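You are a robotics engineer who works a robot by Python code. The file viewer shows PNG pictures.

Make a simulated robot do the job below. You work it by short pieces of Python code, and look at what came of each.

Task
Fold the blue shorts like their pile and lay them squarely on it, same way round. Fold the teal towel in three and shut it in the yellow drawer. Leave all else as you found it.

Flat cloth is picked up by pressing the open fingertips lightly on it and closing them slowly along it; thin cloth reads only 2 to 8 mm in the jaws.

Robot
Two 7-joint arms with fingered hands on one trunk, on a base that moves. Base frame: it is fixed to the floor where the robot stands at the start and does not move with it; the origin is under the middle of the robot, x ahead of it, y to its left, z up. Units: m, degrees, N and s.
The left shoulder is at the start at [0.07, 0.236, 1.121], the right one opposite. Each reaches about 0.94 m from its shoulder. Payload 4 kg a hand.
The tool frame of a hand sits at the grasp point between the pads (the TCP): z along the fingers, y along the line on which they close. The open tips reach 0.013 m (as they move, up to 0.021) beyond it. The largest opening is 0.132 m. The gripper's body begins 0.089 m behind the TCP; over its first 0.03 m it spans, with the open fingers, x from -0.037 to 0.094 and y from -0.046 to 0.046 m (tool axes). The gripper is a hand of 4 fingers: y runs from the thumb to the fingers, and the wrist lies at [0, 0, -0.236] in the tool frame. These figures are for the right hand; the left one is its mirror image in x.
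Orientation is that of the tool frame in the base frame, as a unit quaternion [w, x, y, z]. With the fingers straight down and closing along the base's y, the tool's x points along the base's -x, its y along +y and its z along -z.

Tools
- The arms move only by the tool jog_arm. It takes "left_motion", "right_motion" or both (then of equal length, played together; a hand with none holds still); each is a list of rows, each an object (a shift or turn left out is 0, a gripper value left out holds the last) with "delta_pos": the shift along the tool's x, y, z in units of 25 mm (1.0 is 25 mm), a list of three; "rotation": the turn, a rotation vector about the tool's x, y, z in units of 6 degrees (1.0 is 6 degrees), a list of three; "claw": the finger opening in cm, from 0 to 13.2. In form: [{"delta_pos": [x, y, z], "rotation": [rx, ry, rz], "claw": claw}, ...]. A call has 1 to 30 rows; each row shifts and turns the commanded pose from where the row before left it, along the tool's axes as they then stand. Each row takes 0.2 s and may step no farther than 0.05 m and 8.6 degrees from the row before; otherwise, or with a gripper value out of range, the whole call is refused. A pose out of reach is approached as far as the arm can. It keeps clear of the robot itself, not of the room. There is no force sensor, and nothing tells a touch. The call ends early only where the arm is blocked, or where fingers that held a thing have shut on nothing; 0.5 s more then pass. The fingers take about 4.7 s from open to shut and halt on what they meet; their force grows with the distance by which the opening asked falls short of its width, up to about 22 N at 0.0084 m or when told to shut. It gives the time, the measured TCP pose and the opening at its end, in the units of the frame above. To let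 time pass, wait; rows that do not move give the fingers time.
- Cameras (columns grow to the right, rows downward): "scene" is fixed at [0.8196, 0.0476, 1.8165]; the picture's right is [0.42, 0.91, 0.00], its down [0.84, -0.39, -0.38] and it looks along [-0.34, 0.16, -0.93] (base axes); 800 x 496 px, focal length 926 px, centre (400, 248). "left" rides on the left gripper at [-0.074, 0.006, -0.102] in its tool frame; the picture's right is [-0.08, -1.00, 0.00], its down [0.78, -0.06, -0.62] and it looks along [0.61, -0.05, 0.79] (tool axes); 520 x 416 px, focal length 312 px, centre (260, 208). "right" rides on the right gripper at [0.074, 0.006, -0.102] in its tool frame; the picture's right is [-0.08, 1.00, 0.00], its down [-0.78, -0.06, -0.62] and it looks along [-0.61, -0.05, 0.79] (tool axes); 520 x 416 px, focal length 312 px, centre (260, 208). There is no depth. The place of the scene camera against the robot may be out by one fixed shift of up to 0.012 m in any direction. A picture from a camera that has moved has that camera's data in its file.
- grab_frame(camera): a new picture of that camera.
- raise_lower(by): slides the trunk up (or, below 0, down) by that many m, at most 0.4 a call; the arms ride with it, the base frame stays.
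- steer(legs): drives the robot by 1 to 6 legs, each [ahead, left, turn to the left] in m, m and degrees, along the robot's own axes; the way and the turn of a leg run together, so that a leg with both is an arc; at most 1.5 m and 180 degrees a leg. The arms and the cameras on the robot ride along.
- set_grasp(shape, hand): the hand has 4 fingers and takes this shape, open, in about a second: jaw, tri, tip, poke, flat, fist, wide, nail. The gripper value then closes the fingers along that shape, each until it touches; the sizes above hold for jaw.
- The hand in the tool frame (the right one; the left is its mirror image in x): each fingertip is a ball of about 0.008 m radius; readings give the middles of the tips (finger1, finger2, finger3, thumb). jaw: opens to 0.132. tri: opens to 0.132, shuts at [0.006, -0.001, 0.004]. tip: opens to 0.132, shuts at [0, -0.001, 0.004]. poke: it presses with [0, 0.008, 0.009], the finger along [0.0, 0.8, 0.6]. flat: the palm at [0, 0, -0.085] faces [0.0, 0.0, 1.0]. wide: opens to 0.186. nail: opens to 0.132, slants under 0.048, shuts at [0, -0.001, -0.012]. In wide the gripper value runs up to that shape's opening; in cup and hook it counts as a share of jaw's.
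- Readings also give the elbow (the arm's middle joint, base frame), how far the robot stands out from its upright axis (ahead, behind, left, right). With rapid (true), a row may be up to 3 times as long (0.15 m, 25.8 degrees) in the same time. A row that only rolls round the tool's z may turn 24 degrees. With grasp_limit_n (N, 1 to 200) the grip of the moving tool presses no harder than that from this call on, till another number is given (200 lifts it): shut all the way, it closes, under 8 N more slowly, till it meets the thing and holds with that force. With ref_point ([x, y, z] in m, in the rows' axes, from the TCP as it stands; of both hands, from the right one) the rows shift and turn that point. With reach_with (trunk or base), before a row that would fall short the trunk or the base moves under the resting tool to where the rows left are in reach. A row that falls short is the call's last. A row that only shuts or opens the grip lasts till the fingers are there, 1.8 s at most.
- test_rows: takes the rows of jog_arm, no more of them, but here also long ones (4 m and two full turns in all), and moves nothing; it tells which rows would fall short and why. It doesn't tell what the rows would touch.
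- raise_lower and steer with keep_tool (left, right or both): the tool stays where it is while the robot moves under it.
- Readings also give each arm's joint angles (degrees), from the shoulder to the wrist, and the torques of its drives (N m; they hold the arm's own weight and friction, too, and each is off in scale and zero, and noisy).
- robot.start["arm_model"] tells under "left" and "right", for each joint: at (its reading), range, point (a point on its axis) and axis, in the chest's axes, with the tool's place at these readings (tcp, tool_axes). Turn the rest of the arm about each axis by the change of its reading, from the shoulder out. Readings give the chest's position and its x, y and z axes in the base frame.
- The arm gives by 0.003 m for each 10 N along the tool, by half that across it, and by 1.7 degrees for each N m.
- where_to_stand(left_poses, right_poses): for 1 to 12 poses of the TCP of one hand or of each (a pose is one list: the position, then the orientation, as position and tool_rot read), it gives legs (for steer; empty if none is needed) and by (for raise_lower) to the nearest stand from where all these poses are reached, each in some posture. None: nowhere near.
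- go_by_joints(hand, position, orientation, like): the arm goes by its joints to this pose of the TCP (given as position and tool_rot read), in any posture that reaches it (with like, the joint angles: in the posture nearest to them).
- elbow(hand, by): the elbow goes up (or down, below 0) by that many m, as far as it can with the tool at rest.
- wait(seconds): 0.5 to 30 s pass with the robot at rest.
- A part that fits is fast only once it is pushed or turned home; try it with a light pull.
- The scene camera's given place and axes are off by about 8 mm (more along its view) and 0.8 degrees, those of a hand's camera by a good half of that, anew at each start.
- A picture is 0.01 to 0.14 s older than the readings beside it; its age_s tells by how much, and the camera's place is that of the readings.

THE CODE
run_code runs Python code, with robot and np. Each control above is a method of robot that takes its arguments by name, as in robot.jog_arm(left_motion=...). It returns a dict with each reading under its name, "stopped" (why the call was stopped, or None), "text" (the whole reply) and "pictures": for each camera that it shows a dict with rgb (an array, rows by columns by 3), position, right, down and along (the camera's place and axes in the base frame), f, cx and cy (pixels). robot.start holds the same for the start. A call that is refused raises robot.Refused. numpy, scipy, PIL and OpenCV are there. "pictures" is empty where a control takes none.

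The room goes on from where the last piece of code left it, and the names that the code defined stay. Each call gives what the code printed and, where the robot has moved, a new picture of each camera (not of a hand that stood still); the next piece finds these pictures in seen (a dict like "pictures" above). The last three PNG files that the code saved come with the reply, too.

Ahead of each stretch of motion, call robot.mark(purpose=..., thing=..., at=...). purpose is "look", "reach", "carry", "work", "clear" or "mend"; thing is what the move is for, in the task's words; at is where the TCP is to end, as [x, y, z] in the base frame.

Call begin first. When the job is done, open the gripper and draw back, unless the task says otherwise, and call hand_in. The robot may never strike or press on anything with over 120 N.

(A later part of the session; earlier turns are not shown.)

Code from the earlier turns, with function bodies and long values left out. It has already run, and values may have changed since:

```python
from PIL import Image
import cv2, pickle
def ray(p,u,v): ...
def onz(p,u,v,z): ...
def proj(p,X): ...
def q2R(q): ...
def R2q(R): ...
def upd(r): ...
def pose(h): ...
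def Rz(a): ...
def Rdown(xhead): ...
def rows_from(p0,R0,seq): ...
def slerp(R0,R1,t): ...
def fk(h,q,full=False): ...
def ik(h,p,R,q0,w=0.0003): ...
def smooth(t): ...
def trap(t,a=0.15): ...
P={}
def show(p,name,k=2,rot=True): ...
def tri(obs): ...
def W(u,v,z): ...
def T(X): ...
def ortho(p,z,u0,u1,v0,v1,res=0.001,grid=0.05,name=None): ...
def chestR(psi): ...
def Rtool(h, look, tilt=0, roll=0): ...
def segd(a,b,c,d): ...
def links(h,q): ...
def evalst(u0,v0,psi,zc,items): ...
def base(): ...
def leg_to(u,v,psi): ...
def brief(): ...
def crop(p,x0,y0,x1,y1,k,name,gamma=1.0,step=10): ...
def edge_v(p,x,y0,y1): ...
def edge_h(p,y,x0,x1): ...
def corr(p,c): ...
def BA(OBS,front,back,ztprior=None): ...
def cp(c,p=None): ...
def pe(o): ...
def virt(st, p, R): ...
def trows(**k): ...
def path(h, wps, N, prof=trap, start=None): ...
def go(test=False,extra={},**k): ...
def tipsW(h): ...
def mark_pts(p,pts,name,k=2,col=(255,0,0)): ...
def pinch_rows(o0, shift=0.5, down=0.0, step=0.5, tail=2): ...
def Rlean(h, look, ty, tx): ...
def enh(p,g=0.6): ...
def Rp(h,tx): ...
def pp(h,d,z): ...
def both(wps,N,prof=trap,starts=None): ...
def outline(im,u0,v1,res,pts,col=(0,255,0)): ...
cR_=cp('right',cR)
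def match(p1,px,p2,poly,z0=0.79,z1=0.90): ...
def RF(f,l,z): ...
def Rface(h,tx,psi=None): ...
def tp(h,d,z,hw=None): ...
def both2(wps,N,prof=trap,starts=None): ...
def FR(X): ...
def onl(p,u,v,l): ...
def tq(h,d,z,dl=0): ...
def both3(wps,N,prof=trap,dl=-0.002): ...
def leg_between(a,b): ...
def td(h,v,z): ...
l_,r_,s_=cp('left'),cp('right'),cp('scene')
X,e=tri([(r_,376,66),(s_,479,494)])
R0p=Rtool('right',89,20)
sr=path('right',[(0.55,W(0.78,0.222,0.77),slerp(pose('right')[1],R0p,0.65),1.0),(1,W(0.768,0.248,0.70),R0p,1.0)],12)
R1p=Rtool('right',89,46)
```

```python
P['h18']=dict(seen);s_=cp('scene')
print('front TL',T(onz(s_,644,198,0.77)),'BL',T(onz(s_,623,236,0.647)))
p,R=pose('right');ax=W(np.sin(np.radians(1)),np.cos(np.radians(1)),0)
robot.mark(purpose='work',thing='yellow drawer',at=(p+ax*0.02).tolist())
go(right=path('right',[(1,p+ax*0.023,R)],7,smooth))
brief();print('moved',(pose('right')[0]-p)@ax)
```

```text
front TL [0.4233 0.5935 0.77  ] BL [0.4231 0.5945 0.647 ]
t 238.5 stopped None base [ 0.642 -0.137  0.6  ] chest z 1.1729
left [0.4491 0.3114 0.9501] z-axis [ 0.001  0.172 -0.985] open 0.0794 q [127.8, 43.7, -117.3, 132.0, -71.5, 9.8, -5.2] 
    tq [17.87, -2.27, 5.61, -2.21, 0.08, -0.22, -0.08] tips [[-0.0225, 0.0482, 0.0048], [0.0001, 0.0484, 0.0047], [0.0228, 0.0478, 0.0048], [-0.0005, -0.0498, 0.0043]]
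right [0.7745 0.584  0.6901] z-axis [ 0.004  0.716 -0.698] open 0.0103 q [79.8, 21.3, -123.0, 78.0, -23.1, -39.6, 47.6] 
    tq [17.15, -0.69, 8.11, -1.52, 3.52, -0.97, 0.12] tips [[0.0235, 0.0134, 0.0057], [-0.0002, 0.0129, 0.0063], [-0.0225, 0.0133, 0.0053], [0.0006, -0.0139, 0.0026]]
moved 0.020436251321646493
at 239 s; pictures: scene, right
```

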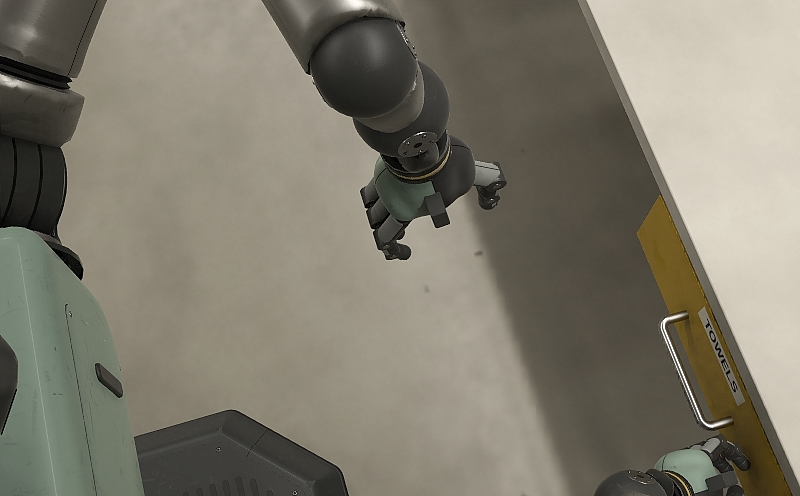

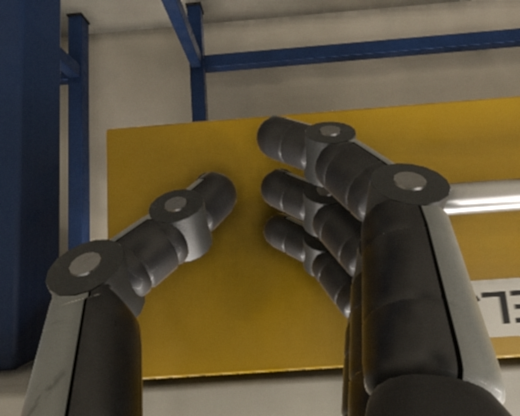

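```python
P['h19']=dict(seen)
print('BL',T(onz(cp('scene'),637,233,0.647)))
p,R=pose('right')
go(right=path('right',[(1,p+ax*0.004,R)],3,smooth))
brief();print('moved',(pose('right')[0]-p)@ax)
g=robot.grab_frame(camera='scene')['pictures']['scene']
a=np.hstack([P['h19']['scene']['rgb'][185:345,620:720],g['rgb'][185:345,620:720]]);Image.fromarray(cv2.resize(a,None,fx=6,fy=6,interpolation=cv2.INTER_CUBIC)).save('a.png')
```

```text
BL [0.4247 0.6145 0.647 ]
t 239.6 stopped None base [ 0.642 -0.137  0.6  ] chest z 1.1728
left [0.4491 0.3112 0.9501] z-axis [ 0.001  0.172 -0.985] open 0.0794 q [127.7, 43.7, -117.3, 131.9, -71.5, 9.8, -5.3] 
    tq [17.08, -2.87, 5.31, -2.68, 0.04, -0.27, -0.09] tips [[-0.0225, 0.0482, 0.0048], [0.0001, 0.0484, 0.0047], [0.0228, 0.0478, 0.0048], [-0.0005, -0.0498, 0.0043]]
right [0.7729 0.5839 0.69  ] z-axis [-0.     0.716 -0.699] open 0.0097 q [79.8, 21.2, -123.0, 77.6, -22.9, -39.2, 47.3] 
    tq [19.62, 0.61, 8.74, -3.65, 4.23, -1.65, 0.16] tips [[0.0235, 0.0134, 0.0057], [-0.0002, 0.0129, 0.0063], [-0.0234, 0.0109, 0.0039], [0.0006, -0.0139, 0.0026]]
moved -5.27574759452986e-05
at 240 s; pictures: scene, a.png
```

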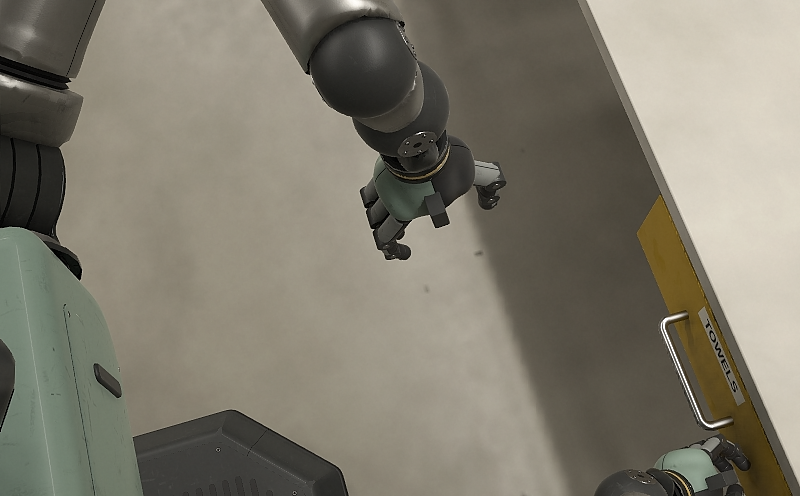

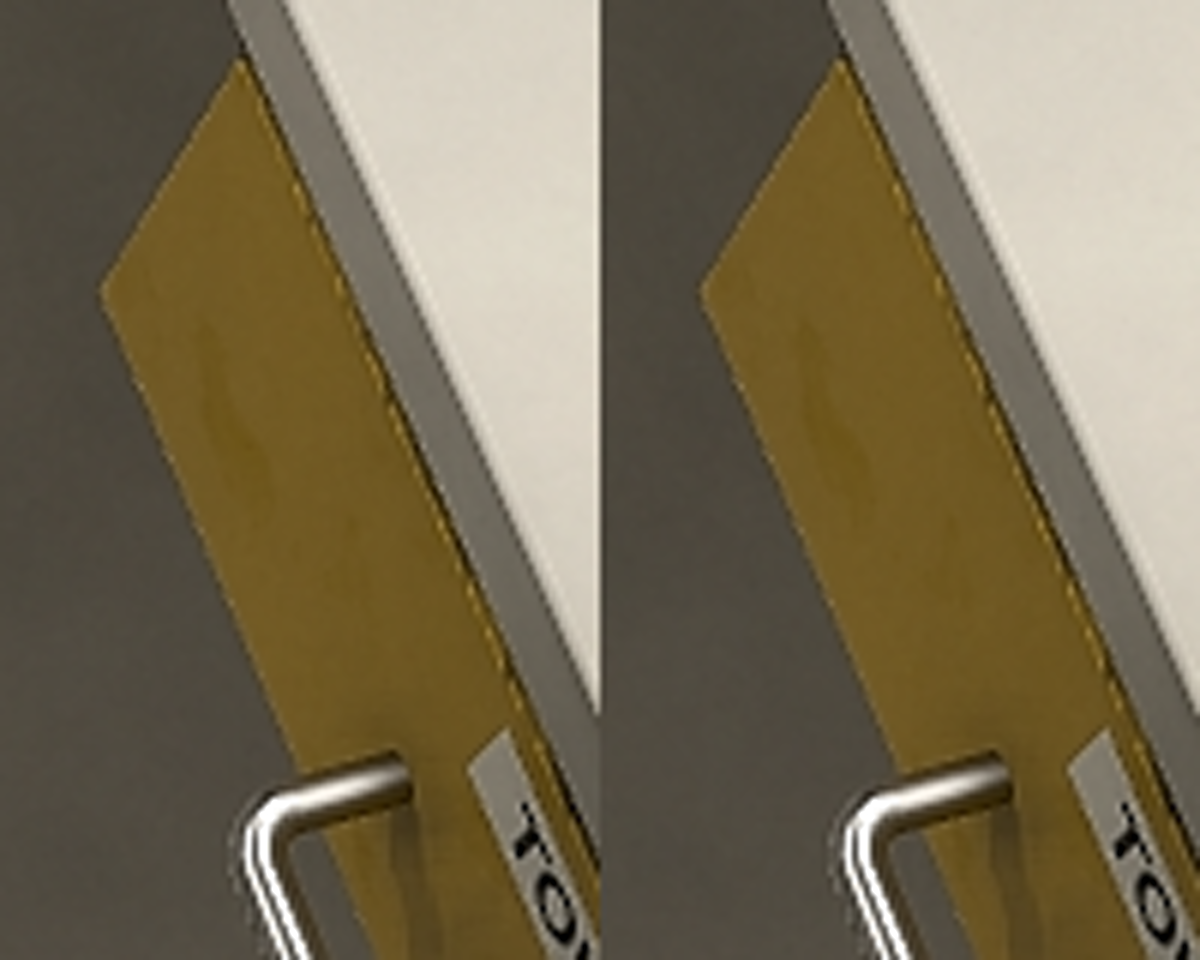

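```python
robot.mark(purpose='clear',thing='yellow drawer',at=W(0.83,0.33,0.93).tolist())
N=22
sr=path('right',[(0.3,W(0.775,0.50,0.715),Rtool('right',89,40),3.0),(1,W(0.83,0.33,0.93),Rtool('right',89,10),13.2)],N)
for i in range(N): sr[i]=(sr[i][0],sr[i][1],1.0 if i<2 else 13.2)
pl,Rl=pose('left')
sl=[(pl,Rl,13.2)]*N
go(left=sl,right=sr)
brief()
g=robot.grab_frame(camera='scene')['pictures']['scene']
Image.fromarray(cv2.resize(np.hstack([P['h19']['scene']['rgb'][185:345,620:720],g['rgb'][185:345,620:720]]),None,fx=5,fy=5,interpolation=cv2.INTER_CUBIC)).save('a.png')
```

```text
t 244.3 stopped None base [ 0.642 -0.137  0.6  ] chest z 1.1714
left [0.4494 0.312  0.9499] z-axis [ 0.001  0.17  -0.985] open 0.1319 q [128.0, 43.7, -117.2, 131.9, -71.6, 10.1, -5.3] 
    tq [17.8, -2.58, 5.36, -2.36, -0.06, -0.24, -0.05] tips [[-0.0234, 0.0742, 0.0055], [0.0004, 0.0739, 0.0047], [0.0227, 0.0745, 0.0056], [-0.0003, -0.0764, 0.0043]]
right [0.828  0.3361 0.9299] z-axis [ 0.004  0.186 -0.982] open 0.1319 q [121.8, 40.6, -115.4, 126.4, -71.6, 6.0, 84.3] 
    tq [8.87, -2.77, 6.06, 0.01, 0.26, 0.21, 0.04] tips [[0.0233, 0.0737, 0.0057], [0.0, 0.0746, 0.0057], [-0.0231, 0.0739, 0.0056], [-0.0001, -0.0764, 0.0035]]
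at 244 s; pictures: scene, right, left, a.png
```

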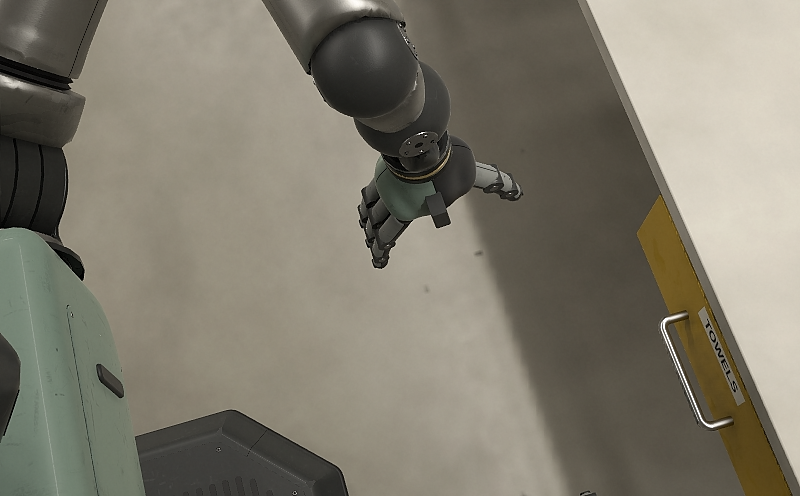

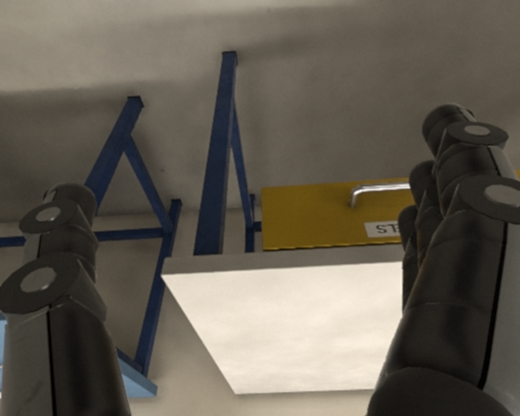

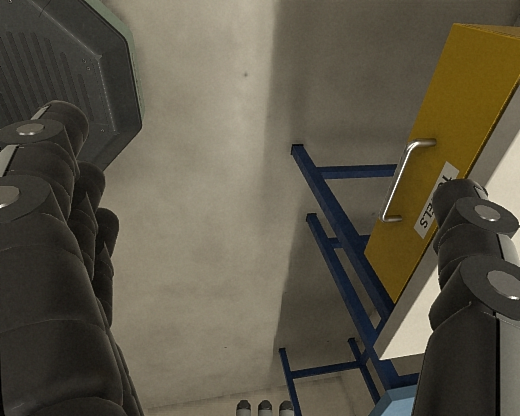

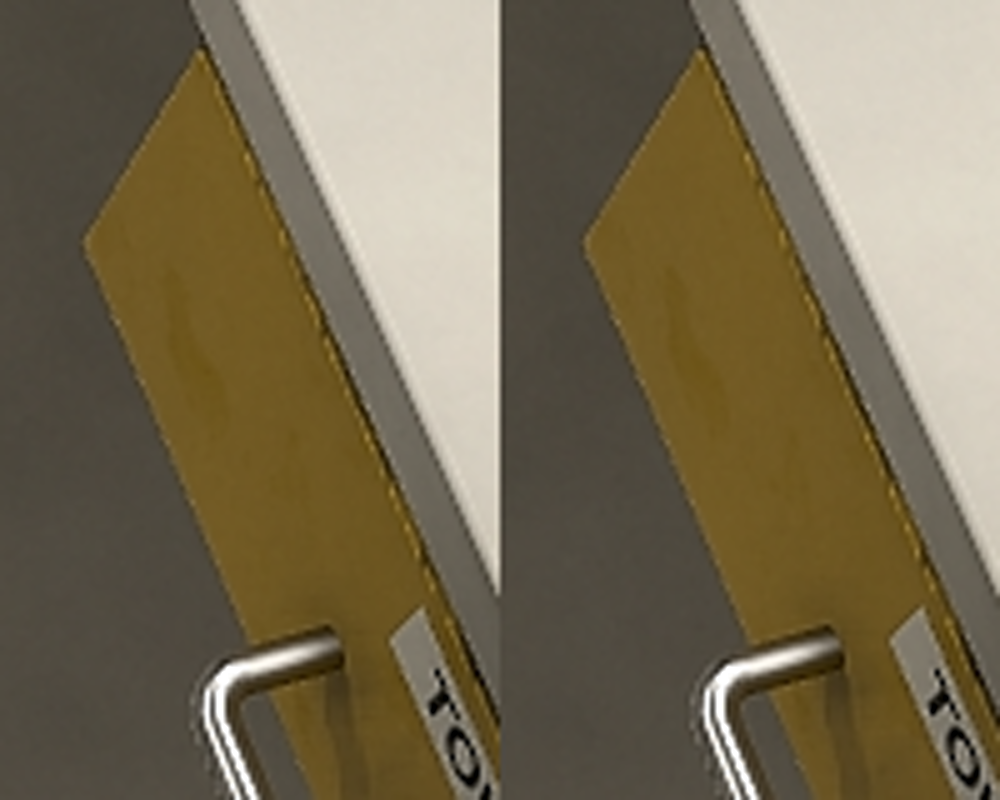

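Request:
hand_in()

```text
Handed in.
```

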